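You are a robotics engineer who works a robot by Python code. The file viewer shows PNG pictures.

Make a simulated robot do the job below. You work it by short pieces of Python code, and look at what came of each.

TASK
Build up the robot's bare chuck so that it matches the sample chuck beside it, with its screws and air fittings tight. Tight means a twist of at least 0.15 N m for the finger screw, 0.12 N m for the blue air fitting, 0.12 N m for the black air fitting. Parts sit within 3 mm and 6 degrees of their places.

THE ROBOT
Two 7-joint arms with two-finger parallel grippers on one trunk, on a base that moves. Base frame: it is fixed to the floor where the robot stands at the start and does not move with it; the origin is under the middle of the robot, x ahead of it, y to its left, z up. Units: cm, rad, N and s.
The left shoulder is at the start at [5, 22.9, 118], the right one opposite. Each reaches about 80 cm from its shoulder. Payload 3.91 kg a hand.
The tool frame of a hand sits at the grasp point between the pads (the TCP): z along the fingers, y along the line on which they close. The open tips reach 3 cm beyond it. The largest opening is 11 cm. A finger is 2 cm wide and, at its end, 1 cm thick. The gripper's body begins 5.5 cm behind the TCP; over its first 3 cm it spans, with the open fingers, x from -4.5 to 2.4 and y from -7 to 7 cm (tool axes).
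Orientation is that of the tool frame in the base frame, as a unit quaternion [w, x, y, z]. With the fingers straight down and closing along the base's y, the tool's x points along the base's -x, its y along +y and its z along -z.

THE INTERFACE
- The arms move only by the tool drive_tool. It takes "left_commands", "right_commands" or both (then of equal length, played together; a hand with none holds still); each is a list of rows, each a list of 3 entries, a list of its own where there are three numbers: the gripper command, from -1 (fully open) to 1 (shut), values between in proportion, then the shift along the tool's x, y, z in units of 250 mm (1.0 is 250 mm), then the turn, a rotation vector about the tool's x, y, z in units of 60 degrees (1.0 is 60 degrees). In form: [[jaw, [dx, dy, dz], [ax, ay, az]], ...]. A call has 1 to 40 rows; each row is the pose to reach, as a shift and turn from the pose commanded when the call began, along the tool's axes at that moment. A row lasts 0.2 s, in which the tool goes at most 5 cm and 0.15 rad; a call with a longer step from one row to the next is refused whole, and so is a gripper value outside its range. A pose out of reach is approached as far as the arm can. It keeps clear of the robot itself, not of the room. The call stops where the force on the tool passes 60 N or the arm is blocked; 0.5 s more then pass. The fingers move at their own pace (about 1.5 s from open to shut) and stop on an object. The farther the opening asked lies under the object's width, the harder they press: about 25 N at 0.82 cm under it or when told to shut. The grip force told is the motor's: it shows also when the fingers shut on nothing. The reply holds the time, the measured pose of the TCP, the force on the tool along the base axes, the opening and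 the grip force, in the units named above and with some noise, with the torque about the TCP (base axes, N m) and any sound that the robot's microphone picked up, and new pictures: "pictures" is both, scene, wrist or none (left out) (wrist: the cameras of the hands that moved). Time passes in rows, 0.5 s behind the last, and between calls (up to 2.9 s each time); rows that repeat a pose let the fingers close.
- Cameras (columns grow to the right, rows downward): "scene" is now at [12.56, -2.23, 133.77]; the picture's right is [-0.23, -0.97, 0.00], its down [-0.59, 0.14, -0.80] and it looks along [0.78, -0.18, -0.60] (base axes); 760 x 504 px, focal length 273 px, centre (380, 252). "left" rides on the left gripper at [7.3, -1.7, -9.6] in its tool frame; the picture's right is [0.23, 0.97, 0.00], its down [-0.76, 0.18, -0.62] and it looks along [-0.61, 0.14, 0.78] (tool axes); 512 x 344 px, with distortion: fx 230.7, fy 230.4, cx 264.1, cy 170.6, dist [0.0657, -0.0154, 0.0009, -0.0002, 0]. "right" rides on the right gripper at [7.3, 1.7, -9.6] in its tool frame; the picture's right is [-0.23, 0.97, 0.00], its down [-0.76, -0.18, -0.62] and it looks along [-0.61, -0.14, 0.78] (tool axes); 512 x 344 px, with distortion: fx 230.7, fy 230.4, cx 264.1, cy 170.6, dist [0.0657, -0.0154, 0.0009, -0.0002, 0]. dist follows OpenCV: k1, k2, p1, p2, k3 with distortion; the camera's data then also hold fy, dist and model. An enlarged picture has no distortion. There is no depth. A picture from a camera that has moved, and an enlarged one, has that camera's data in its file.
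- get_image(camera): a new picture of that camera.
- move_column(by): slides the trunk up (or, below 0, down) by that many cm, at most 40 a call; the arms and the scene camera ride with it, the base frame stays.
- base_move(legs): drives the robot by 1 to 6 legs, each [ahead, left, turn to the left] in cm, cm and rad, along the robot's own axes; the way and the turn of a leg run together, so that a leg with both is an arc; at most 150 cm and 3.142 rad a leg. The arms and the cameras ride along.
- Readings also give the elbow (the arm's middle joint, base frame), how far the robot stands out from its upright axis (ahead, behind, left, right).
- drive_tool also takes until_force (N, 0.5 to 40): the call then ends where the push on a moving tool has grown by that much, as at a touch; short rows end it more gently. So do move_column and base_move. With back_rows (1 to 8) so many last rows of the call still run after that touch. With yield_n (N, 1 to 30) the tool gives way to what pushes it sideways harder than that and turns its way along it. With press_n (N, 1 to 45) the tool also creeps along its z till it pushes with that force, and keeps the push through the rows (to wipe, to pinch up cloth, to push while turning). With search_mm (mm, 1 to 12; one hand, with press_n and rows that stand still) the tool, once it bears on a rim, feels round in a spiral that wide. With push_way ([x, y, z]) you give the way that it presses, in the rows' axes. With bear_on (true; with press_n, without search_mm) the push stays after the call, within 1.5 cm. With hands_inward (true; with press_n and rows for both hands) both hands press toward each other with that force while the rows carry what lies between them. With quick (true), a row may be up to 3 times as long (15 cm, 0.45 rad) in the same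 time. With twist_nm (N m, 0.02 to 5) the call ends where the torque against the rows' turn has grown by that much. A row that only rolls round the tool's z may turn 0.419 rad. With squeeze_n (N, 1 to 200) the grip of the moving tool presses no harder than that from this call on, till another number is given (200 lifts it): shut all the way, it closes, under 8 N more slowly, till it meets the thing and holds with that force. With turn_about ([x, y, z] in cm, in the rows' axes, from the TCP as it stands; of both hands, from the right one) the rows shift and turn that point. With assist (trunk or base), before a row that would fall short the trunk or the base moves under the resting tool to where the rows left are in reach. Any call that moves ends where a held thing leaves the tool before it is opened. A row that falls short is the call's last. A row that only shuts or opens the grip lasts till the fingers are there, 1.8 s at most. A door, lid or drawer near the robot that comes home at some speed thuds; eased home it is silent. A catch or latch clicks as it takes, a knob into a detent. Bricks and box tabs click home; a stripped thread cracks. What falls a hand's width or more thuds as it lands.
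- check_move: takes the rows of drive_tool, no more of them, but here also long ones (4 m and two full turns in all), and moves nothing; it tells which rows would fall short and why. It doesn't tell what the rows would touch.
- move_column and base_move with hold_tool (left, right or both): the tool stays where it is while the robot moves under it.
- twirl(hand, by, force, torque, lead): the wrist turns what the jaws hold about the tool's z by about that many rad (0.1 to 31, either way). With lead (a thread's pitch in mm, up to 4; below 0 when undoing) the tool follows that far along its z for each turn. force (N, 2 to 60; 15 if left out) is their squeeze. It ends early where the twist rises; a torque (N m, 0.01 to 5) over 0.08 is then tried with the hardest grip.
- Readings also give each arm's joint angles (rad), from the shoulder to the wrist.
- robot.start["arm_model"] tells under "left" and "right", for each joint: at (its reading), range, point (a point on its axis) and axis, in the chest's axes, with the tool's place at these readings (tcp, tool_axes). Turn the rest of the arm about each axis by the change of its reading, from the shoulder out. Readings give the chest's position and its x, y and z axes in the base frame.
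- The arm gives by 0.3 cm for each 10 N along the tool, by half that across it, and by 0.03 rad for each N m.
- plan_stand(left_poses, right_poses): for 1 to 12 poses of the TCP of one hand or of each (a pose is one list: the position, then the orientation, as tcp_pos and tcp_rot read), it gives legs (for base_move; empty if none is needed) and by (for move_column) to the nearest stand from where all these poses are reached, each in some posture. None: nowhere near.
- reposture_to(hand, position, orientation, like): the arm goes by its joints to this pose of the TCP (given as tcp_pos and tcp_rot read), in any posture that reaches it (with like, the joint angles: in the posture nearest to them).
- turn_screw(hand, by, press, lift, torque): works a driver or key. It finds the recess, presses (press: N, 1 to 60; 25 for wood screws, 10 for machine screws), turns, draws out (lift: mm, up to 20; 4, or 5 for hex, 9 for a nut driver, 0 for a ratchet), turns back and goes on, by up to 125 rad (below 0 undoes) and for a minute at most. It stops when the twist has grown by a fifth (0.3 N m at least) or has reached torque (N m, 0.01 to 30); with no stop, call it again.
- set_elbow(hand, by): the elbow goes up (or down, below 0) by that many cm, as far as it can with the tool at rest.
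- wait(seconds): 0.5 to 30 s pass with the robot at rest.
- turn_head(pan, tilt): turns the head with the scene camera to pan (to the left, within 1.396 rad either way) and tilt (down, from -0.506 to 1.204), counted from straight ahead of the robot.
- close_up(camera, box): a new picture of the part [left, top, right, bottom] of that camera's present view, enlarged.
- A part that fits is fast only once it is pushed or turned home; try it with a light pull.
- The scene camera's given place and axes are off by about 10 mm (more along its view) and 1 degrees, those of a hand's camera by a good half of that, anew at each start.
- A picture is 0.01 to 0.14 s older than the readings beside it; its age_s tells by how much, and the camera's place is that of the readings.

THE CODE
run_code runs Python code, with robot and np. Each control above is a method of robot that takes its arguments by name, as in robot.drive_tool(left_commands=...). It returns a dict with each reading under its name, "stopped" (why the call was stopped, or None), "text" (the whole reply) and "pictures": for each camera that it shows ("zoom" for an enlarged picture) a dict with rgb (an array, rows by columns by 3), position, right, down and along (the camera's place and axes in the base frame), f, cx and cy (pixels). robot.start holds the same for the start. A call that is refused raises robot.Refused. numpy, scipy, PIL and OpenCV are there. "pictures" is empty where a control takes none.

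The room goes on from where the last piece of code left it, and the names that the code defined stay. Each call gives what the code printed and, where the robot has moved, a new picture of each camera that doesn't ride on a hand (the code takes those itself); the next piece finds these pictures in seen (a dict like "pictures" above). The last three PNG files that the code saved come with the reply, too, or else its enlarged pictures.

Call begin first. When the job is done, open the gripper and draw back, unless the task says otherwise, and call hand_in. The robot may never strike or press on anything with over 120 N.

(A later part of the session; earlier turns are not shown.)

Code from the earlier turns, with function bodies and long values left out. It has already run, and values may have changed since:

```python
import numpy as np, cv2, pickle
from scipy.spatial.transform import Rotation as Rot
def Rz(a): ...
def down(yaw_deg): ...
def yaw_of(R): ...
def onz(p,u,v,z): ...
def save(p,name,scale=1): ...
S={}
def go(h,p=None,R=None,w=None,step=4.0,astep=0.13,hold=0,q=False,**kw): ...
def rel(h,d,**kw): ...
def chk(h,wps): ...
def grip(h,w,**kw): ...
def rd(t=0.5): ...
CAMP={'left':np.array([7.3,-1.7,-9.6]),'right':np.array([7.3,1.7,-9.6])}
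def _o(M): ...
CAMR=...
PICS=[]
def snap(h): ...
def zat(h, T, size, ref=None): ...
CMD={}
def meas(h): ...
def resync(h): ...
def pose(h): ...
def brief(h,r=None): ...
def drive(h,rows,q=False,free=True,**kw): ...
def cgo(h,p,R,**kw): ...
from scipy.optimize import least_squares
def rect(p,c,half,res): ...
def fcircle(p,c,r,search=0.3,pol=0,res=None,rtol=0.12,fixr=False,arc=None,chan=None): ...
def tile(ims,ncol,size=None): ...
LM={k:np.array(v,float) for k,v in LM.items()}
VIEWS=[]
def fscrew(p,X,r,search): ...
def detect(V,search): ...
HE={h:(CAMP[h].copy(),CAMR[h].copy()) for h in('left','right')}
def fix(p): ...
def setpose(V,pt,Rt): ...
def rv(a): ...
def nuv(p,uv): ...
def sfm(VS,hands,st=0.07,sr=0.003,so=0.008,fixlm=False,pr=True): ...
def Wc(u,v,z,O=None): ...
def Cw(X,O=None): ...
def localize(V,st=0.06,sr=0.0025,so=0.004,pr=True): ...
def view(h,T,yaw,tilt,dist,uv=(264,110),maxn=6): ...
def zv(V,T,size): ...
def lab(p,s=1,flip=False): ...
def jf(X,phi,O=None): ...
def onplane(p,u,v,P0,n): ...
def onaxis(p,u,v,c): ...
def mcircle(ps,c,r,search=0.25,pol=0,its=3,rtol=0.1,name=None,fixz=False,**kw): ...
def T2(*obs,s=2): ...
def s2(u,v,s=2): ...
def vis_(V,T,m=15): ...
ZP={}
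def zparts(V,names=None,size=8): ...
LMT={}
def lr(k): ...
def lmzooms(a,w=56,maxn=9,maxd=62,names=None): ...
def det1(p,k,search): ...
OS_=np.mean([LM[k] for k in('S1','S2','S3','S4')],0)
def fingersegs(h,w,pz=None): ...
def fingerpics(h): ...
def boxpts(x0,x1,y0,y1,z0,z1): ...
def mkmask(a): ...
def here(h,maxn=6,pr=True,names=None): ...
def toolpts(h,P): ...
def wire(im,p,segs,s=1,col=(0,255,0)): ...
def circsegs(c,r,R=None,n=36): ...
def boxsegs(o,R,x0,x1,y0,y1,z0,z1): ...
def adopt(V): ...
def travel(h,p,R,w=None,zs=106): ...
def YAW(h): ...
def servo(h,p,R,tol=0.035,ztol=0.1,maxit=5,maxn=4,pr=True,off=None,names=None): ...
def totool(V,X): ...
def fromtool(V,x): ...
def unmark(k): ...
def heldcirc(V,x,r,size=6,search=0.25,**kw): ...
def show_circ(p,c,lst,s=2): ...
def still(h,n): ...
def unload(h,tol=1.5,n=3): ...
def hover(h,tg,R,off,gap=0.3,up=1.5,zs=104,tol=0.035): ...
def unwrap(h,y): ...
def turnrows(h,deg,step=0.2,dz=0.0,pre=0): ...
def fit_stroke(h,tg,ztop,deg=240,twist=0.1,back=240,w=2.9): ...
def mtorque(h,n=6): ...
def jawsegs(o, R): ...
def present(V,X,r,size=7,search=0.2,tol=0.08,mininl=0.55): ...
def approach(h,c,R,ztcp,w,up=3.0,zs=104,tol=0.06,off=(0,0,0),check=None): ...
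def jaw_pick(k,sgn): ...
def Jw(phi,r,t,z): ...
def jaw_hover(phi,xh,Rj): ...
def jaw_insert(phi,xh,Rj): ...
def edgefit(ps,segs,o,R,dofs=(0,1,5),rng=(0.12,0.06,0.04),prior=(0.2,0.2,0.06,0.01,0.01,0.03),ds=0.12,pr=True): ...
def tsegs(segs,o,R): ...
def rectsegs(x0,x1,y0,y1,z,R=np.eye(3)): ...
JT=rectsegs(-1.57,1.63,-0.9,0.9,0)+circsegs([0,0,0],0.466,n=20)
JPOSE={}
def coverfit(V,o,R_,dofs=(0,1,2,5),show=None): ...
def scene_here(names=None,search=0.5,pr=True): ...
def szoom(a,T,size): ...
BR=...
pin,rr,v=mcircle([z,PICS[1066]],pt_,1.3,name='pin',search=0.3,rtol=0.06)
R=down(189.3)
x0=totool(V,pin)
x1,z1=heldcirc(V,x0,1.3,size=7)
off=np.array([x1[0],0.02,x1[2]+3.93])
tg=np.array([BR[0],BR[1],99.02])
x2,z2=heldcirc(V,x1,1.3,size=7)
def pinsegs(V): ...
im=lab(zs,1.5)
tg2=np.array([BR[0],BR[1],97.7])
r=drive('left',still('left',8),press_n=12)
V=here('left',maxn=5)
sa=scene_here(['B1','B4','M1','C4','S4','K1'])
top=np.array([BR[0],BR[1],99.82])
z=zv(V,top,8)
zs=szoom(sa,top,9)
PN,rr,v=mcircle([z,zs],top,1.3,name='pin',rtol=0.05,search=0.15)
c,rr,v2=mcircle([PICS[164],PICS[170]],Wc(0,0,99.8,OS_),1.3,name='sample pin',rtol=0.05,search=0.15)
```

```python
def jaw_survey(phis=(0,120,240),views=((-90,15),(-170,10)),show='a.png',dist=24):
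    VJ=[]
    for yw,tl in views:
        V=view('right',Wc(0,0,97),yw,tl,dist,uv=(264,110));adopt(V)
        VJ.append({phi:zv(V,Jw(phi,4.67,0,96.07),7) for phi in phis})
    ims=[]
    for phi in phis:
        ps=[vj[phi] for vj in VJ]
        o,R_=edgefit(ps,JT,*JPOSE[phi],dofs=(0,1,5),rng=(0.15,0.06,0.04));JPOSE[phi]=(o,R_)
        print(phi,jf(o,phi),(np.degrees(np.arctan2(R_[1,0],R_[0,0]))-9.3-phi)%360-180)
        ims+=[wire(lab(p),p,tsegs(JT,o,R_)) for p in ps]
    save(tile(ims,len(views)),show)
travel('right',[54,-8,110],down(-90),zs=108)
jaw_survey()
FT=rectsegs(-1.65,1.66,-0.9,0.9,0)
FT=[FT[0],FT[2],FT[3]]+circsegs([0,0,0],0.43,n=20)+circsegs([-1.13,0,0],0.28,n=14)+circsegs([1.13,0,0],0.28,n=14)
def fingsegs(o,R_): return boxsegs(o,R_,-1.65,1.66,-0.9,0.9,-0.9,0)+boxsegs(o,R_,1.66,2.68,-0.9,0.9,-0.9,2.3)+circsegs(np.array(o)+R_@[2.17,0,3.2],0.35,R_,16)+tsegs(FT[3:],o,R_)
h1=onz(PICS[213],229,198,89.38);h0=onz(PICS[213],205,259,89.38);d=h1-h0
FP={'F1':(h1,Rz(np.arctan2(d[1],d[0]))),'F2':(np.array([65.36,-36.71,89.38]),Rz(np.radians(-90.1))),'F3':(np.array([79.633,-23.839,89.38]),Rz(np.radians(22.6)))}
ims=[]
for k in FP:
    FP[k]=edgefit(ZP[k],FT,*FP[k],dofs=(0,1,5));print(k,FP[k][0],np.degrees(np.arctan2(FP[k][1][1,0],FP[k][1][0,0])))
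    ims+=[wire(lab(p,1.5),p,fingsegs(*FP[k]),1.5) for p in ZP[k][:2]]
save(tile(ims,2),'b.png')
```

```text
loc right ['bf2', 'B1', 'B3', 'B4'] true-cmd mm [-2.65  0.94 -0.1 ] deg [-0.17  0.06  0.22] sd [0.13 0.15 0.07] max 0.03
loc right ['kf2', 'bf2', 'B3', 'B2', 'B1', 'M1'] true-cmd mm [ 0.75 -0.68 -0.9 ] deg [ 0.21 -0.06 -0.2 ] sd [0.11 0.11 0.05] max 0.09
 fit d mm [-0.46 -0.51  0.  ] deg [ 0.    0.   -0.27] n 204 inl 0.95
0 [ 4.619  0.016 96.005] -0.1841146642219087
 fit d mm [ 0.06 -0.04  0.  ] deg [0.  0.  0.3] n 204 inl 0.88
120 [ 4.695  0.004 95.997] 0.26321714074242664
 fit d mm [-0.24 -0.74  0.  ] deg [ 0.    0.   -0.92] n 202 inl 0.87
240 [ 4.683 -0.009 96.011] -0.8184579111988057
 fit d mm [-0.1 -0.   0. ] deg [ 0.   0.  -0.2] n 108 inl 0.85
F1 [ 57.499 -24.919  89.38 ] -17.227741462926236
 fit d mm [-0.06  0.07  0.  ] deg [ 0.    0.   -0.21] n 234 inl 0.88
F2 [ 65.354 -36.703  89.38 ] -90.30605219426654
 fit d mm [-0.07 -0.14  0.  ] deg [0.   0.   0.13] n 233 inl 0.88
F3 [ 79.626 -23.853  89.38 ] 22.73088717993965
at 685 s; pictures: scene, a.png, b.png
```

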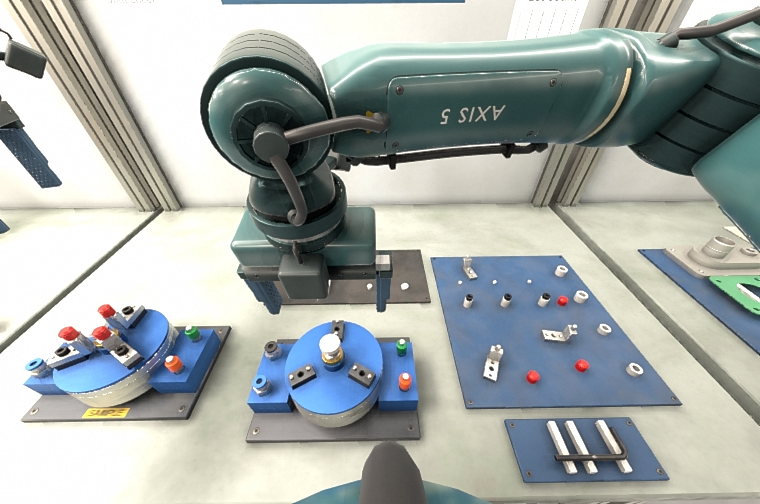

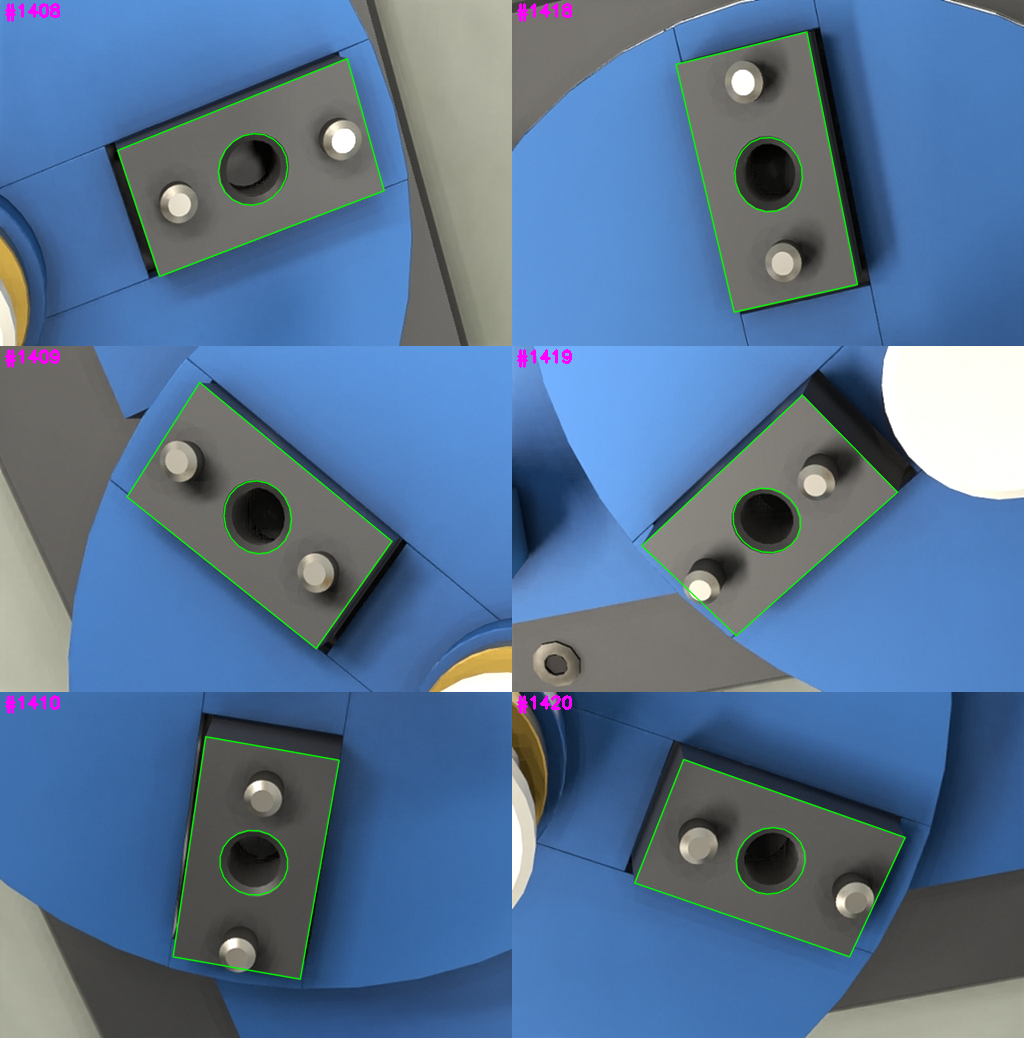

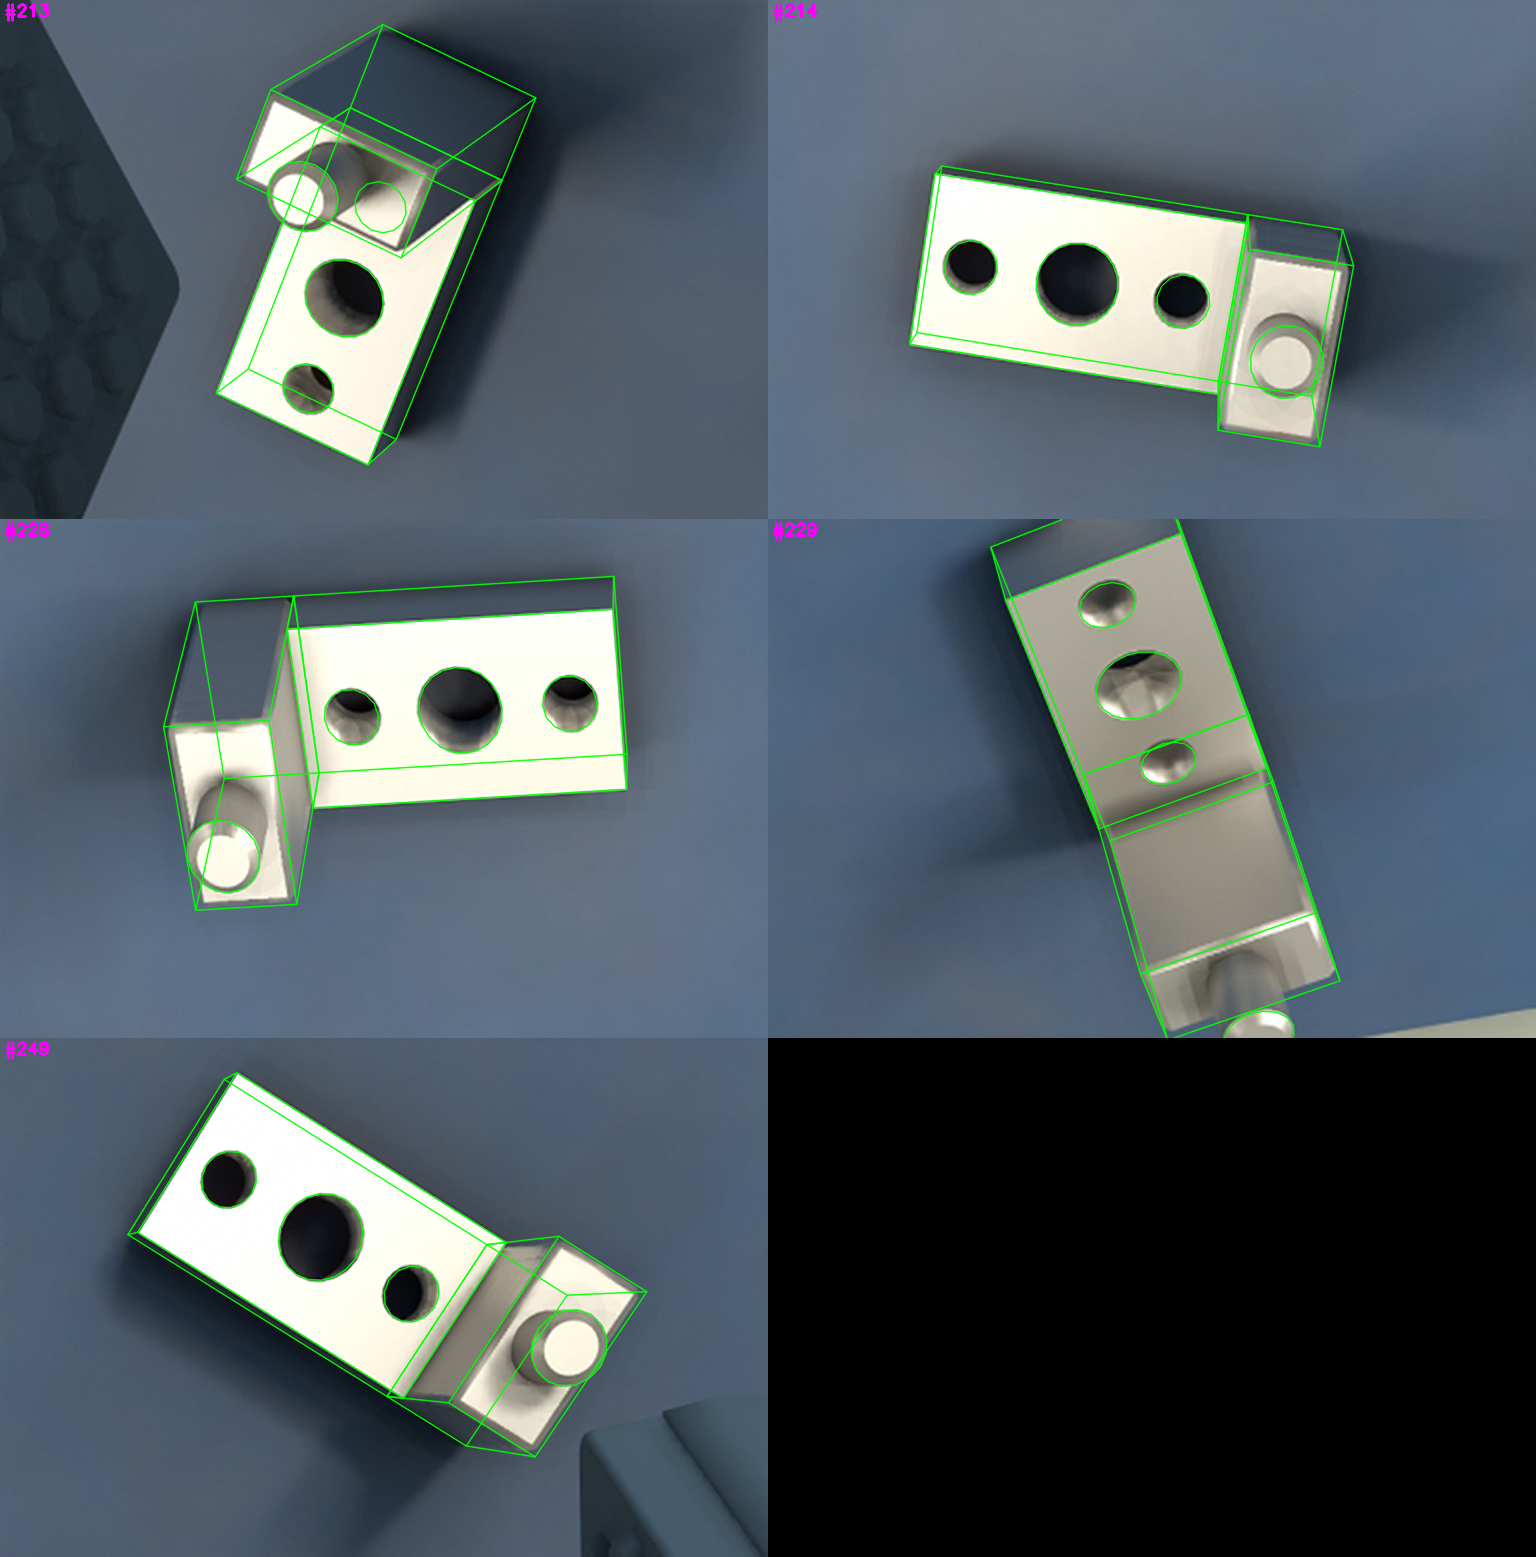

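```python
FTH=[((-1.65,-0.9,0),(-1.65,0.9,0)),((-1.65,-0.9,0),(0.0,-0.9,0)),((-1.65,0.9,0),(-0.3,0.9,0))]+FT[3:]
def fing_pick(k):
    o,Rf=FP[k];a=np.degrees(np.arctan2(Rf[1,0],Rf[0,0]));R=down(a)
    c=o+Rf@[1.3,0,0]
    V=approach('right',c,R,91.82,3.2,up=3.2,zs=100,tol=0.07,check=(o,0.43,7,0.25,0.15))
    z0=zv(V,o,7);o1,R1=edgefit([z0],FTH,o,Rf,dofs=(0,1,5),rng=(0.15,0.06,0.04));print('before',totool(V,o1))
    im0=wire(lab(z0,1.5),z0,fingsegs(o1,R1),1.5)
    grip('right',0,squeeze_n=200)
    V=here('right',maxn=4);adopt(V)
    z=zv(V,o,7);o1,R1=edgefit([z],FTH,o1,R1,dofs=(0,1,5),rng=(0.15,0.06,0.04))
    xf,Rr=totool(V,o1),V['true'][1].T@R1;print('gripped',xf)
    rel('right',[0,0,3],step=0.6,free=False,until_force=12)
    V=here('right',maxn=3);adopt(V)
    z=zv(V,fromtool(V,xf),7);o1,R1=edgefit([z],FTH,fromtool(V,xf),V['true'][1]@Rr,dofs=(0,1,2,5),prior=(0.2,0.2,0.04,0.01,0.01,0.03))
    xf,Rr=totool(V,o1),V['true'][1].T@R1;print('lifted',xf,np.degrees(np.arctan2(Rr[1,0],-Rr[0,0])))
    save(tile([im0,wire(lab(z,1.5),z,fingsegs(o1,R1),1.5)],2),'c.png')
    return xf,Rr
def fing_hover(phi,xf,Rr):
    oj,Rj_=JPOSE[phi];R=down(yaw_of(Rj_@Rr.T))
    off=xf+[0,0,0.9];tg=oj+[0,0,0.55]
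    V=hover('right',tg,R,off,gap=0.2,up=1.5,zs=106,tol=0.04)
    z=zv(V,tg+[0,0,0.8],8);im=wire(lab(z,2),z,fingsegs(fromtool(V,xf),V['true'][1]@Rr),2)
    wire(im,z,tsegs(JT[:4],oj,Rj_)+boxsegs(oj,Rj_,-1.57,1.63,-0.9,0.9,-0.88,0),2,(255,0,0));save(im,'a.png')
    sc=snap('scene');zs=zat('scene',tg+[0,0,1],12,sc);save(zs,'b.png')
    return V
print(chk('right',[([79,-23,100],down(-60)),([80.8,-23.3,100],down(22.7)),([80.8,-23.3,91.8],down(22.7)),([80.8,-23.3,106],down(22.7))]))
print(chk('right',[(Wc(8,0,106),down(-60)),(Jw(240,3.4,0,106),down(0)),(Jw(240,3.4,0,106),down(69.3)),(Jw(240,3.4,0,99.3),down(69.3))]))
xf,Rr=fing_pick('F2')
if 1.7<S['right_grip_width']<1.85: V=fing_hover(0,xf,Rr)
```

```text
right hand would fall short: row 12, 13, 14, 15, 16 (row 12: joint 6, 7 at its end (1 is at the shoulder); short by 0.2 cm and 0.401 rad; another posture of the arm reaches the last pose; with assist the robot looks for a place from which the rows are in reach)
right hand would fall short: row 12, 13, 14, 15, 16, 17 (row 12: the arm would meet the robot's body; short by 0.0 cm and 1.152 rad; another posture of the arm reaches the last pose; with assist the robot looks for a place from which the rows are in reach)
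 servo ['t3', 'r1', 'r2', 'r3'] err mm [-1.71  1.31 -0.2 ] deg [-1.81 -0.1   0.59] sd [0.27 0.22 0.09]
 servo ['t3', 'r1', 'r2', 'r3'] err mm [-1.96  1.3  -0.13] deg [-1.41 -0.15  0.26] sd [0.27 0.21 0.09]
 servo ['t3', 'r1', 'r2', 'r3'] err mm [-1.08  1.5  -0.34] deg [-0.42 -0.37  0.43] sd [0.27 0.16 0.08]
 servo ['t3', 'r1', 'r2', 'r3'] err mm [-0.32  1.77 -0.43] deg [-0.51 -0.4   0.47] sd [0.26 0.17 0.08]
 servo ['t3', 'r1', 'r2', 'r3'] err mm [-1.17  0.3   0.17] deg [-0.36 -0.61  0.11] sd [0.3  0.18 0.09]
 servo ['t3', 'r1', 'r2', 'r3'] err mm [-1.61 -0.29 -0.11] deg [-0.33 -0.36  0.32] sd [0.23 0.14 0.08]
 present? [ 0.277 -0.157  0.   ] r 0.429 inl 0.94
Traceback (most recent call last):
  File "code100", line 29, in <module>
    xf,Rr=fing_pick('F2')
          ~~~~~~~~~^^^^^^
  File "code100", line 6, in fing_pick
    V=approach('right',c,R,91.82,3.2,up=3.2,zs=100,tol=0.07,check=(o,0.43,7,0.25,0.15))
  File "code76", line 18, in approach
    if check: present(V,*check)
              ~~~~~~~^^^^^^^^^^
  File "code76", line 12, in present
    save(z,'a.png',2);save(V['a'],'b.png',1.5); raise Exception('part not where expected')
                                                ^^^^^^^^^^^^^^^^^^^^^^^^^^^^^^^^^^^^^^^^^^
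Exception: part not where expected
at 692 s; pictures: scene, a.png, b.png
```

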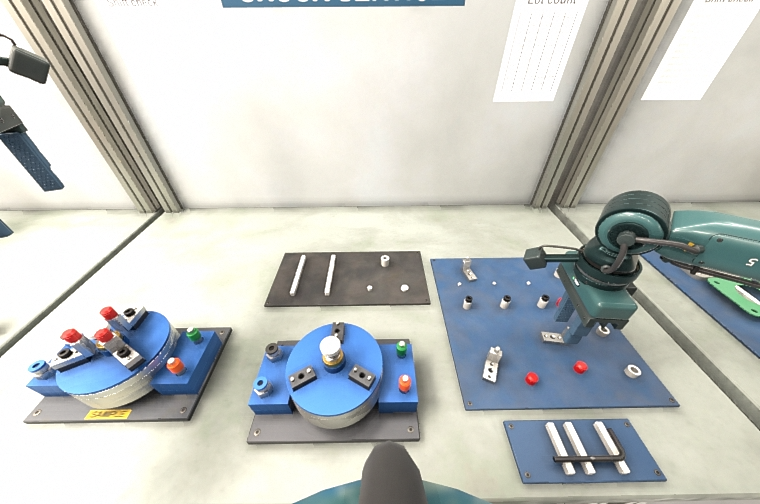

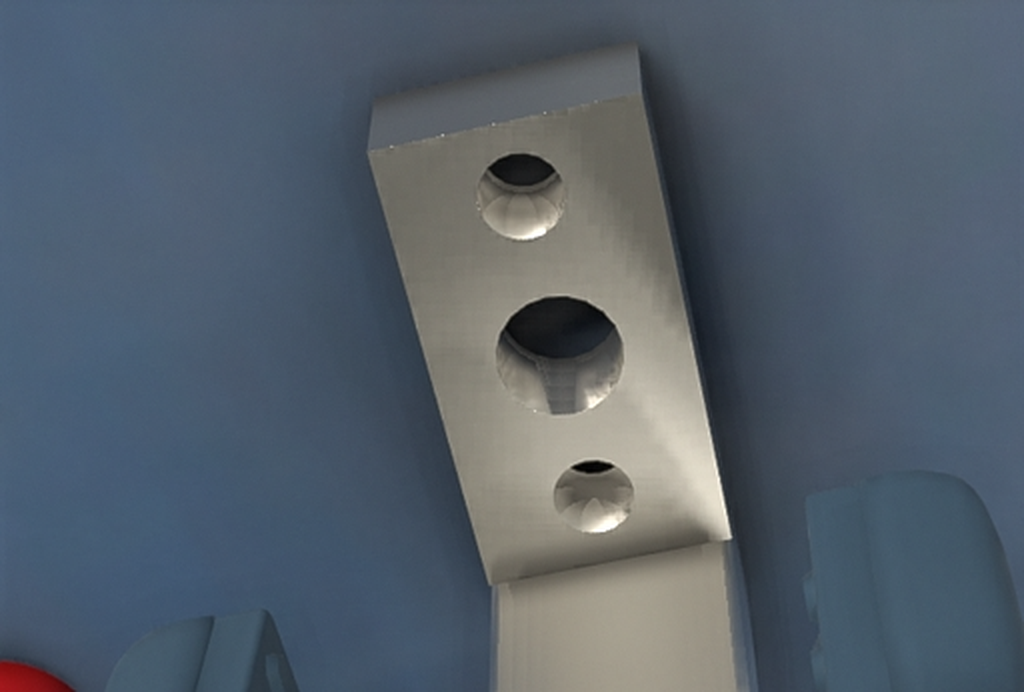

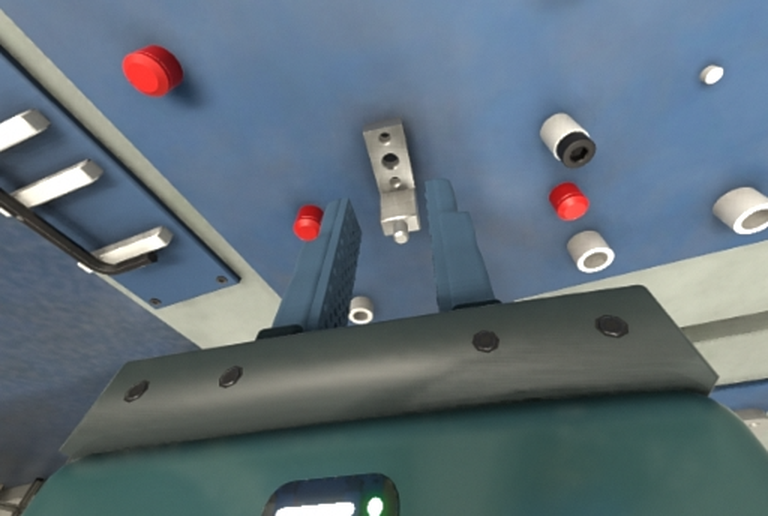

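```python
rd();brief('right')
V=VIEWS[-1];vs=[]
for k,p in V['z'].items():
    o=det1(p,k,0.45)
    if o is not None: vs.append(o['vis']);print(k,o['X']-LM[k],o['r'],o['inl'])
save(tile(vs,4,300),'a.png')
E=[]
for V_ in VIEWS[20:-6]:
    if 'sd' in V_ and V_['sd'][:3].max()<0.012 and len(V_['obs'])>=4:
        pt,Rt=V_['true'];n=V_['a']['nom'];h=V_['hand']
        M=_o(np.stack([n['right'],n['down'],n['along']],1))
        E.append(np.concatenate([[h=='right'],V_['meas'][0]-pt,n['position']-Rt@CAMP[h]-pt,V_['cmd'][0]-pt,np.degrees(Rot.from_matrix(V_['meas'][1]@Rt.T).as_rotvec()),np.degrees(Rot.from_matrix(Rt.T@M@CAMR[h].T).as_rotvec()),np.degrees(Rot.from_matrix(V_['cmd'][1]@Rt.T).as_rotvec())]))
E=np.array(E)
for hh in (1,0):
    e=E[E[:,0]==hh,1:];print(len(e));print(np.median(e,0).reshape(-1,3));print((1.48*np.median(np.abs(e-np.median(e,0)),0)).reshape(-1,3))
```

```text
right p=[ 65.23 -37.51  95.  ] cmd=[ 65.51 -37.97  95.03] yaw=-89.1 tilt=[-3.6 -0.9] F=[0.4, -0.1, 0.1] T=[0.01, 0.0, 0.0] w=3.21 g=0.0 stop=None
t3 [-0.026  0.017  0.   ] 0.6221961588827812 0.6388888888888888
r1 [-0.003  0.001  0.   ] 0.516086319712989 0.7916666666666666
r2 [ 0.213 -0.047  0.   ] 0.4980833477866067 0.7916666666666666
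r3 [ 0.012 -0.112  0.   ] 0.48128513265329326 0.7638888888888888
42
[[-0.004 -0.007  0.021]
 [ 0.059  0.035  0.025]
 [-0.012 -0.005 -0.001]
 [-0.001 -0.066  0.01 ]
 [ 0.092  0.045 -0.116]
 [ 0.029  0.002  0.03 ]]
[[0.059 0.057 0.033]
 [0.069 0.042 0.05 ]
 [0.07  0.046 0.062]
 [0.097 0.106 0.09 ]
 [0.071 0.12  0.064]
 [0.122 0.102 0.097]]
34
[[-0.017  0.005  0.066]
 [-0.133 -0.012  0.018]
 [-0.001 -0.007  0.017]
 [ 0.012  0.055  0.02 ]
 [-0.069  0.061  0.144]
 [ 0.019 -0.002  0.006]]
[[0.055 0.078 0.041]
 [0.052 0.065 0.064]
 [0.057 0.06  0.044]
 [0.088 0.119 0.033]
 [0.045 0.092 0.048]
 [0.116 0.089 0.082]]
at 692 s; pictures: scene, a.png
```

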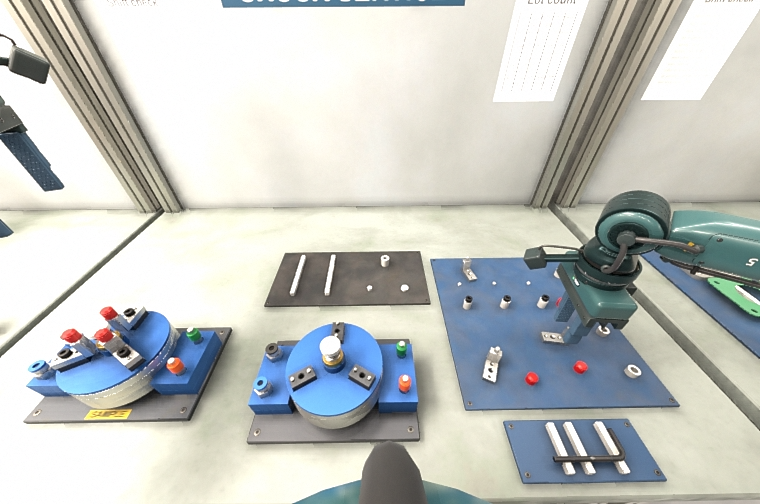

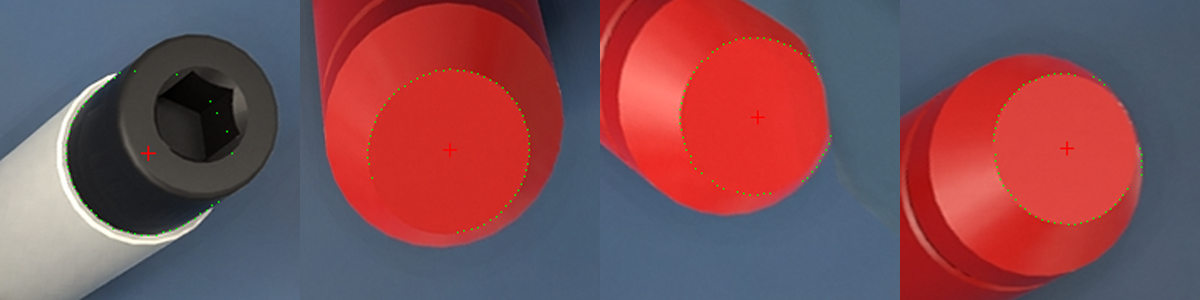

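```python
lib16=r'''
import itertools
def prior_pose(cmd,me):
    d=np.linalg.norm(cmd[0]-me[0]);a=Rot.from_matrix(cmd[1]@me[1].T).as_rotvec()
    p=me[0]+(0.5 if d<0.25 else 0)*(cmd[0]-me[0])
    R=rv(a*(0.35 if np.linalg.norm(a)<0.009 else 0))@me[1]
    return p,R
def localize(V,st=0.055,sr=0.0019,so=0.006,pr=True):
    h=V['hand'];p0,R0_=prior_pose(V['cmd'],V['meas'])
    def solve(ks):
        if not ks: return np.zeros(6),0,0,np.full(6,st)
        n=np.array([nuv(V['z'][k],V['obs'][k]) for k in ks]);X=np.array([LM[k] for k in ks])
        w=np.array([0.6 if k in LMT else 1 for k in ks])[:,None]
        def res(x):
            pt=p0+x[:3];Rt=rv(x[3:])@R0_
            Y=(X-(pt+Rt@HE[h][0]))@(Rt@HE[h][1])
            return np.concatenate([((Y[:,:2]/Y[:,2:]-n)*Y[:,2:]*w).ravel()/so,x[:3]/st,x[3:]/sr])
        s=least_squares(res,np.zeros(6),x_scale=[st]*3+[sr]*3)
        return s.x,2*s.cost,np.abs(s.fun[:-6]).max()*so*10,np.sqrt(np.diag(np.linalg.inv(s.jac.T@s.jac)))
    ks=list(V['obs']);best=(solve(ks),ks)
    if best[0][1]>22:
        cand=[(solve(list(c)),list(c)) for m in range(max(0,len(ks)-2),len(ks)) for c in itertools.combinations(ks,m)]+[best]
        best=min(cand,key=lambda b:b[0][1]+18*(len(ks)-len(b[1])))
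        for k in ks:
            if k not in best[1]: V['obs'].pop(k);print('  dropped',k)
    (x,c,e,sd),ks=best
    setpose(V,p0+x[:3],rv(x[3:])@R0_);V['sd']=sd
    if pr: print('loc',h,ks,'true-cmd mm',((V['true'][0]-V['cmd'][0])*10).round(2),'sd',(sd[:3]*10).round(2),'max %.2f chi %.0f'%(e,c))
def det1(p,k,search):
    if k in LMT:
        r,pol=LMT[k][:2]
        o=fcircle(p,LM[k],r,0.22,pol,res=min(150,50/r),rtol=0.07)
        good=o is not None and o['inl']>0.7 and abs(o['r']/r-1)<0.03
    else:
        o=fscrew(p,LM[k],lr(k),search)
        good=o is not None and o['inl']>0.6 and abs(o['r']/lr(k)-1)<0.15
    return o if good else None
def here(h,maxn=6,pr=True,names=None):
    keep=CMD[h];CMD[h]=prior_pose(keep,meas(h))
    try:
        a=snap(h);mkmask(a);V=lmzooms(a,maxn=maxn,names=names)
    finally: CMD[h]=keep
    V['cmd']=pose(h);localize(V,pr=pr);return V
'''
open('lib.py','a').write(lib16); exec(lib16)
resync('right')
rel('right',[0,0,3],q=True)
xf,Rr=fing_pick('F2')
if 1.7<S['right_grip_width']<1.85: V=fing_hover(0,xf,Rr)
```

```text
servo ['t3', 'r1', 'r3', 'K3'] err mm [ 2.25 -0.78  0.62] deg [-0.07  0.17  0.05] sd [0.13 0.11 0.09]
 servo ['t3', 'r1', 'r3', 'K3'] err mm [-0.65  0.   -0.22] deg [-0.01 -0.16  0.03] sd [0.13 0.11 0.09]
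 present? [-0.004 -0.003  0.   ] r 0.435 inl 0.96
 servo ['t3', 'r1', 'r3', 'K3'] err mm [-0.32  1.34 -0.73] deg [-0.09  0.2   0.04] sd [0.1  0.08 0.08]
 servo ['t3', 'r1', 'r3', 'K3'] err mm [-0.28  0.35 -0.63] deg [-0.08  0.21  0.04] sd [0.1  0.08 0.08]
 present? [ 0.001 -0.001  0.   ] r 0.435 inl 0.94
 fit d mm [0.   0.06 0.  ] deg [ 0.    0.   -0.12] n 87 inl 0.82
before [ 1.338 -0.038  2.505]
right p=[ 65.39 -38.16  91.86] cmd=[ 65.37 -38.04  91.88] yaw=-90.2 tilt=[ 0.1 -0.2] F=[0.6, -0.3, 0.6] T=[0.03, -0.04, -0.02] w=1.74 g=24.9 stop=None
loc right ['t3', 'r1', 'r2', 'r3'] true-cmd mm [-0.01  0.01 -0.98] sd [0.09 0.07 0.08] max 0.06 chi 7
 fit d mm [ 0.44 -0.03  0.  ] deg [ 0.    0.   -0.05] n 87 inl 0.77
gripped [1.333 0.008 2.408]
right p=[ 65.34 -37.94  94.9 ] cmd=[ 65.37 -38.04  94.79] yaw=-90.2 tilt=[ 0.1 -0.2] F=[0.5, -0.5, -0.2] T=[-0.02, -0.02, -0.02] w=1.74 g=25.2 stop=None
loc right ['t3', 'r1', 'r2'] true-cmd mm [-0.28  0.56  0.31] sd [0.13 0.11 0.12] max 0.02 chi 1
 fit d mm [ 0.07 -0.02 -0.03] deg [0.  0.  0.3] n 86 inl 0.78
lifted [1.331 0.015 2.41 ] 0.16760310393454664
 servo ['kf2', 'B3', 'bf2', 'B2'] err mm [1.37 0.65 1.24] deg [ 0.27 -0.54 -0.27] sd [0.17 0.18 0.08]
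 servo ['kf2', 'B3', 'bf2', 'B2'] err mm [0.26 0.49 0.02] deg [ 0.14  0.01 -0.26] sd [0.17 0.18 0.08]
 servo ['kf2', 'B3', 'bf2', 'B2'] err mm [-0.03 -1.11 -0.05] deg [-0.41  0.33  0.25] sd [0.15 0.17 0.07]
 servo ['kf2', 'B3', 'bf2', 'B2'] err mm [-0.38 -0.25  0.1 ] deg [ 0.08 -0.04  0.24] sd [0.15 0.17 0.07]
 servo ['kf2', 'B3', 'bf2', 'B2'] err mm [0.7  0.41 0.46] deg [ 0.18 -0.01 -0.18] sd [0.15 0.17 0.07]
 servo ['kf2', 'B3', 'bf2', 'B2'] err mm [0.78 0.6  0.48] deg [ 0.16  0.02 -0.28] sd [0.15 0.17 0.07]
 servo ['kf2', 'B3', 'bf2', 'B2'] err mm [-0.32 -0.29 -0.47] deg [-0.33 -0.07  0.23] sd [0.15 0.17 0.07]
 servo ['kf2', 'B3', 'bf2', 'B2'] err mm [-0.37  0.26 -0.17] deg [ 0.15 -0.1   0.22] sd [0.15 0.17 0.07]
at 710 s; pictures: scene, c.png, a.png, b.png
```

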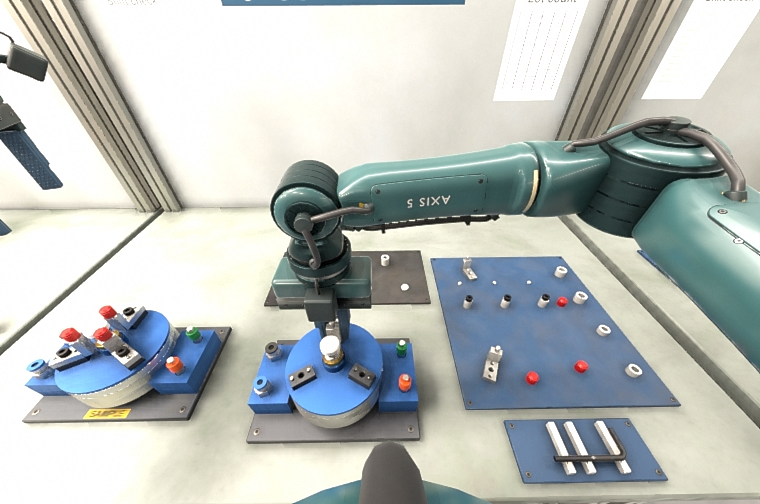

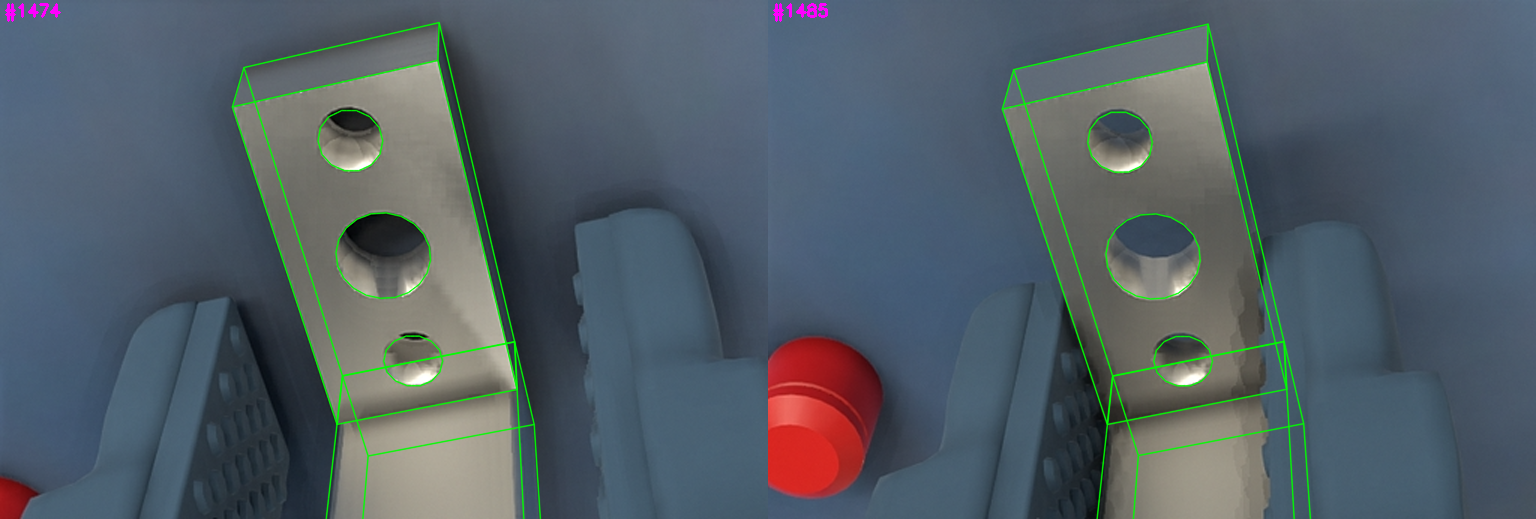

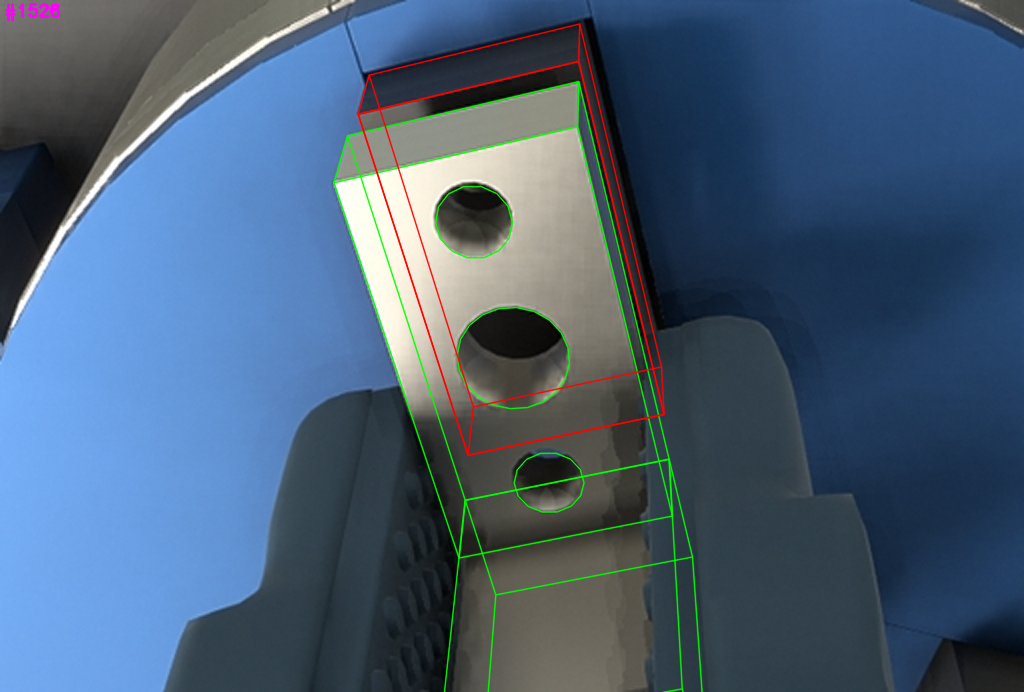

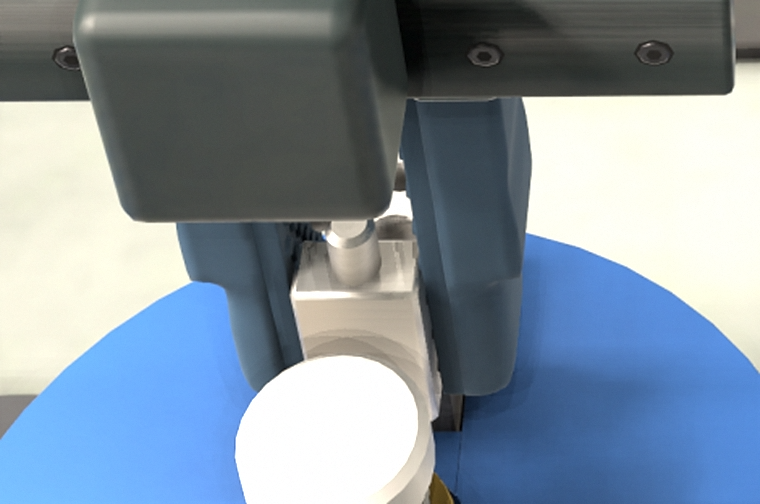

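```python
FPOSE={}
def fing_insert(phi,xf,Rr):
    oj,Rj_=JPOSE[phi]
    for it in range(3):
        gap=meas('right')[0][2]-xf[2]-0.9-oj[2]
        r=rel('right',[0,0,-gap-0.25],step=0.08,free=False,until_force=4)
        r=drive('right',still('right',6),press_n=7)
        if meas('right')[0][2]-xf[2]-0.9-oj[2]<0.18: break
        F=np.array(r['right_mean force']);rel('right',[F[0]*0.015,F[1]*0.015,0],q=True,free=False)
    V=here('right',maxn=4)
    top=fromtool(V,xf);print('top',jf(top,phi))
    if top[2]>97.08: 
        z=zv(V,top,9);save(z,'a.png',2);print('NOT SEATED');return False
    unload('right')
    grip('right',2.7,q=True)
    rel('right',[0,0,1.5],step=0.4,q=True,free=False,until_force=5,hold=1)
    V=here('right',maxn=5);adopt(V)
    z=zv(V,top,8);o1,R1=edgefit([z],FTH,oj+[0,0,0.92],Rj_,dofs=(0,1,2,5),prior=(0.1,0.1,0.1,0.01,0.01,0.03));FPOSE[phi]=(o1,R1);print('finger',jf(o1,phi))
    save(wire(lab(z,2),z,fingsegs(o1,R1),2),'d.png')
    rel('right',[0,0,5],step=1.0,q=True)
    return True
fing_insert(0,xf,Rr)
```

```text
right p=[55.61 -0.8  99.41] cmd=[55.61 -0.8  99.41] yaw=-171.2 tilt=[-0.2 -0. ] F=[-0.1, 0.2, 1.2] T=[0.0, 0.01, -0.01] w=1.74 g=25.0 stop=stopped in row 14 (right hand): the force on the tool changed by as much as was asked; the commanded pose now lies on the row's line, as far along as the tool got | stopped in row 14 (right hand): the force on the tool changed by as much as was asked; the commanded pose now lies on the row's line, as far along as the tool got
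right p=[55.6 -0.8 99.4] cmd=[55.6 -0.8 99.4] yaw=-171.3 tilt=[-0.2 -0. ] F=[-0.3, -0.6, 6.3] T=[0.01, -0.04, -0.01] w=1.74 g=25.7 stop=None
loc right ['kf2', 'B3', 'bf2', 'B2'] true-cmd mm [-0.47  0.44 -0.22] sd [0.14 0.17 0.07] max 0.09 chi 6
top [ 4.713 -0.073 96.968]
 unloaded [-0.4  -0.21  0.32]
loc right ['kf2', 'B3', 'bf2', 'B2', 'M1'] true-cmd mm [-0.91 -0.41  0.08] sd [0.16 0.12 0.06] max 0.10 chi 8
 fit d mm [ 0.96 -0.61  0.33] deg [ 0.    0.   -0.42] n 87 inl 0.82
finger [ 4.704 -0.06  96.958]
at 720 s; pictures: scene, d.png
```

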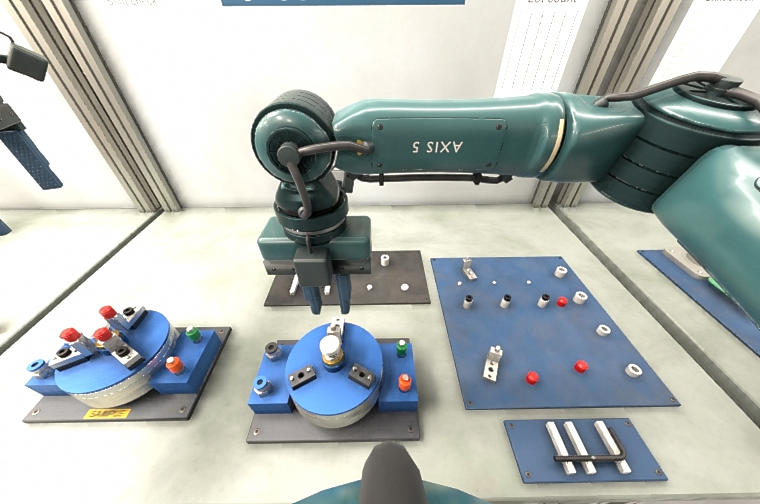

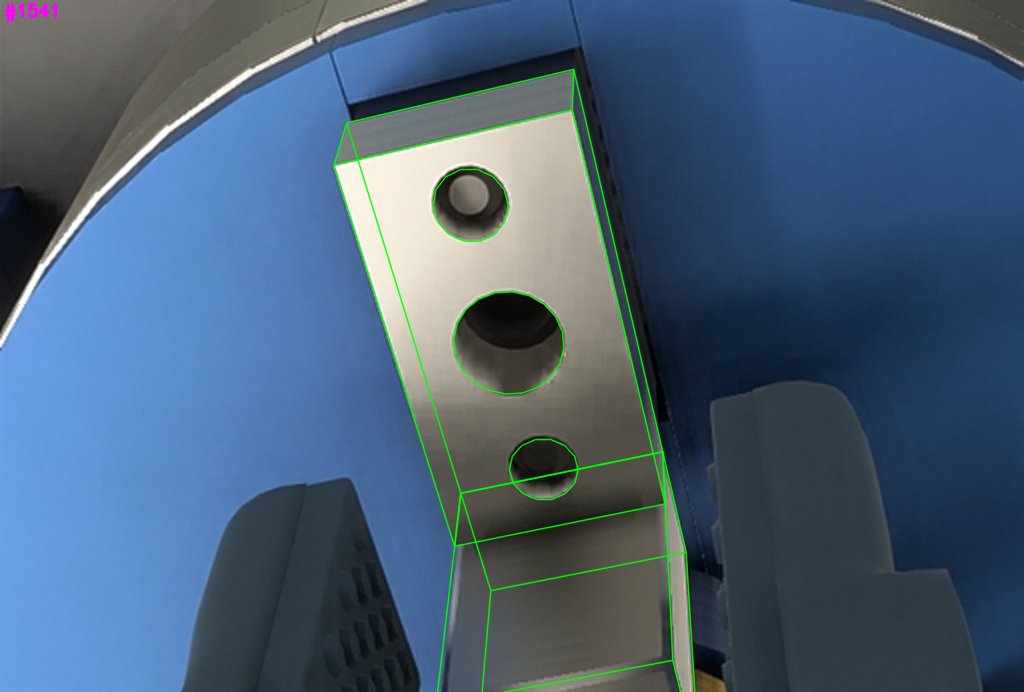

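```python
grip('right',11,q=True)
jaw_survey((120,240),show='e.png',dist=25)
xf,Rr=fing_pick('F1')
if 1.7<S['right_grip_width']<1.85:
    travel('right',Wc(8,-4,107),down(-50),zs=107)
    V=fing_hover(120,xf,Rr)
```

```text
loc right ['bf2', 'B1', 'B3', 'B4'] true-cmd mm [-0.57 -0.52 -0.32] sd [0.21 0.23 0.1 ] max 0.04 chi 9
loc right ['kf2', 'bf2', 'B3', 'B2', 'B1', 'M1'] true-cmd mm [ 0.42 -0.15  0.26] sd [0.17 0.16 0.07] max 0.07 chi 5
 fit d mm [0.06 0.04 0.  ] deg [0. 0. 0.] n 204 inl 0.91
120 [ 4.694 -0.003 95.997] 0.2658686295246184
 fit d mm [0.07 0.02 0.  ] deg [ 0.    0.   -0.08] n 200 inl 0.85
240 [ 4.679 -0.004 96.011] -0.9004289813594539
 servo ['K2', 'r1', 'B3', 'r2'] err mm [ 2.46  0.17 -0.18] deg [-0.23  0.04 -0.02] sd [0.11 0.09 0.06]
 servo ['r1', 'B3', 'r2', 'C4'] err mm [-1.34 -0.59 -0.21] deg [0.14 0.14 0.04] sd [0.07 0.14 0.07]
 present? [-0.002 -0.001  0.   ] r 0.434 inl 0.94
 servo ['K2', 'r1', 'C4', 'K3'] err mm [-0.83 -0.26  0.43] deg [ 0.05 -0.17  0.05] sd [0.08 0.06 0.07]
 servo ['K2', 'r1', 'C4', 'K3'] err mm [-0.82 -0.45  0.15] deg [ 0.02 -0.16  0.03] sd [0.08 0.06 0.07]
 servo ['K2', 'r1', 'C4', 'K3'] err mm [ 0.15 -0.27  0.04] deg [ 0.01 -0.11  0.04] sd [0.08 0.06 0.07]
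 present? [-0.001 -0.007  0.   ] r 0.435 inl 0.97
 fit d mm [-0.09 -0.03  0.  ] deg [0.   0.   0.19] n 87 inl 0.79
before [ 1.281 -0.025  2.438]
right p=[ 58.73 -25.24  91.87] cmd=[ 58.73 -25.28  91.82] yaw=-17.2 tilt=[-0.1  0.1] F=[0.0, 0.2, -0.6] T=[0.01, -0.01, -0.02] w=1.76 g=24.6 stop=None
loc right ['K2', 'r1', 'C4', 'K3'] true-cmd mm [-0.05 -0.03 -0.1 ] sd [0.08 0.06 0.07] max 0.04 chi 2
 fit d mm [0.06 0.27 0.  ] deg [ 0.    0.   -0.26] n 82 inl 0.76
gripped [1.28  0.007 2.428]
right p=[ 58.75 -25.39  94.8 ] cmd=[ 58.72 -25.28  94.81] yaw=-17.2 tilt=[0.  0.1] F=[0.6, -1.1, -0.6] T=[0.0, 0.0, 0.02] w=1.76 g=25.5 stop=None
loc right ['K2', 'r1', 'B3'] true-cmd mm [-0.36 -0.95  0.74] sd [0.12 0.13 0.12] max 0.02 chi 4
 fit d mm [ 0.13 -0.08 -0.3 ] deg [0.   0.   0.27] n 87 inl 0.78
lifted [1.265 0.003 2.458] 0.24130071404266848
 servo ['kf2', 'B2', 'B4'] err mm [-0.11 -0.21  1.14] deg [ 0.03 -0.09 -0.14] sd [0.16 0.13 0.12]
 servo ['kf2', 'B2', 'B4'] err mm [ 0.1   1.09 -0.59] deg [ 0.05 -0.1  -0.14] sd [0.15 0.12 0.12]
 servo ['kf2', 'B2', 'B4'] err mm [ 0.3   0.06 -0.45] deg [-0.07  0.24 -0.13] sd [0.15 0.12 0.12]
at 746 s; pictures: scene, c.png, a.png, b.png
```

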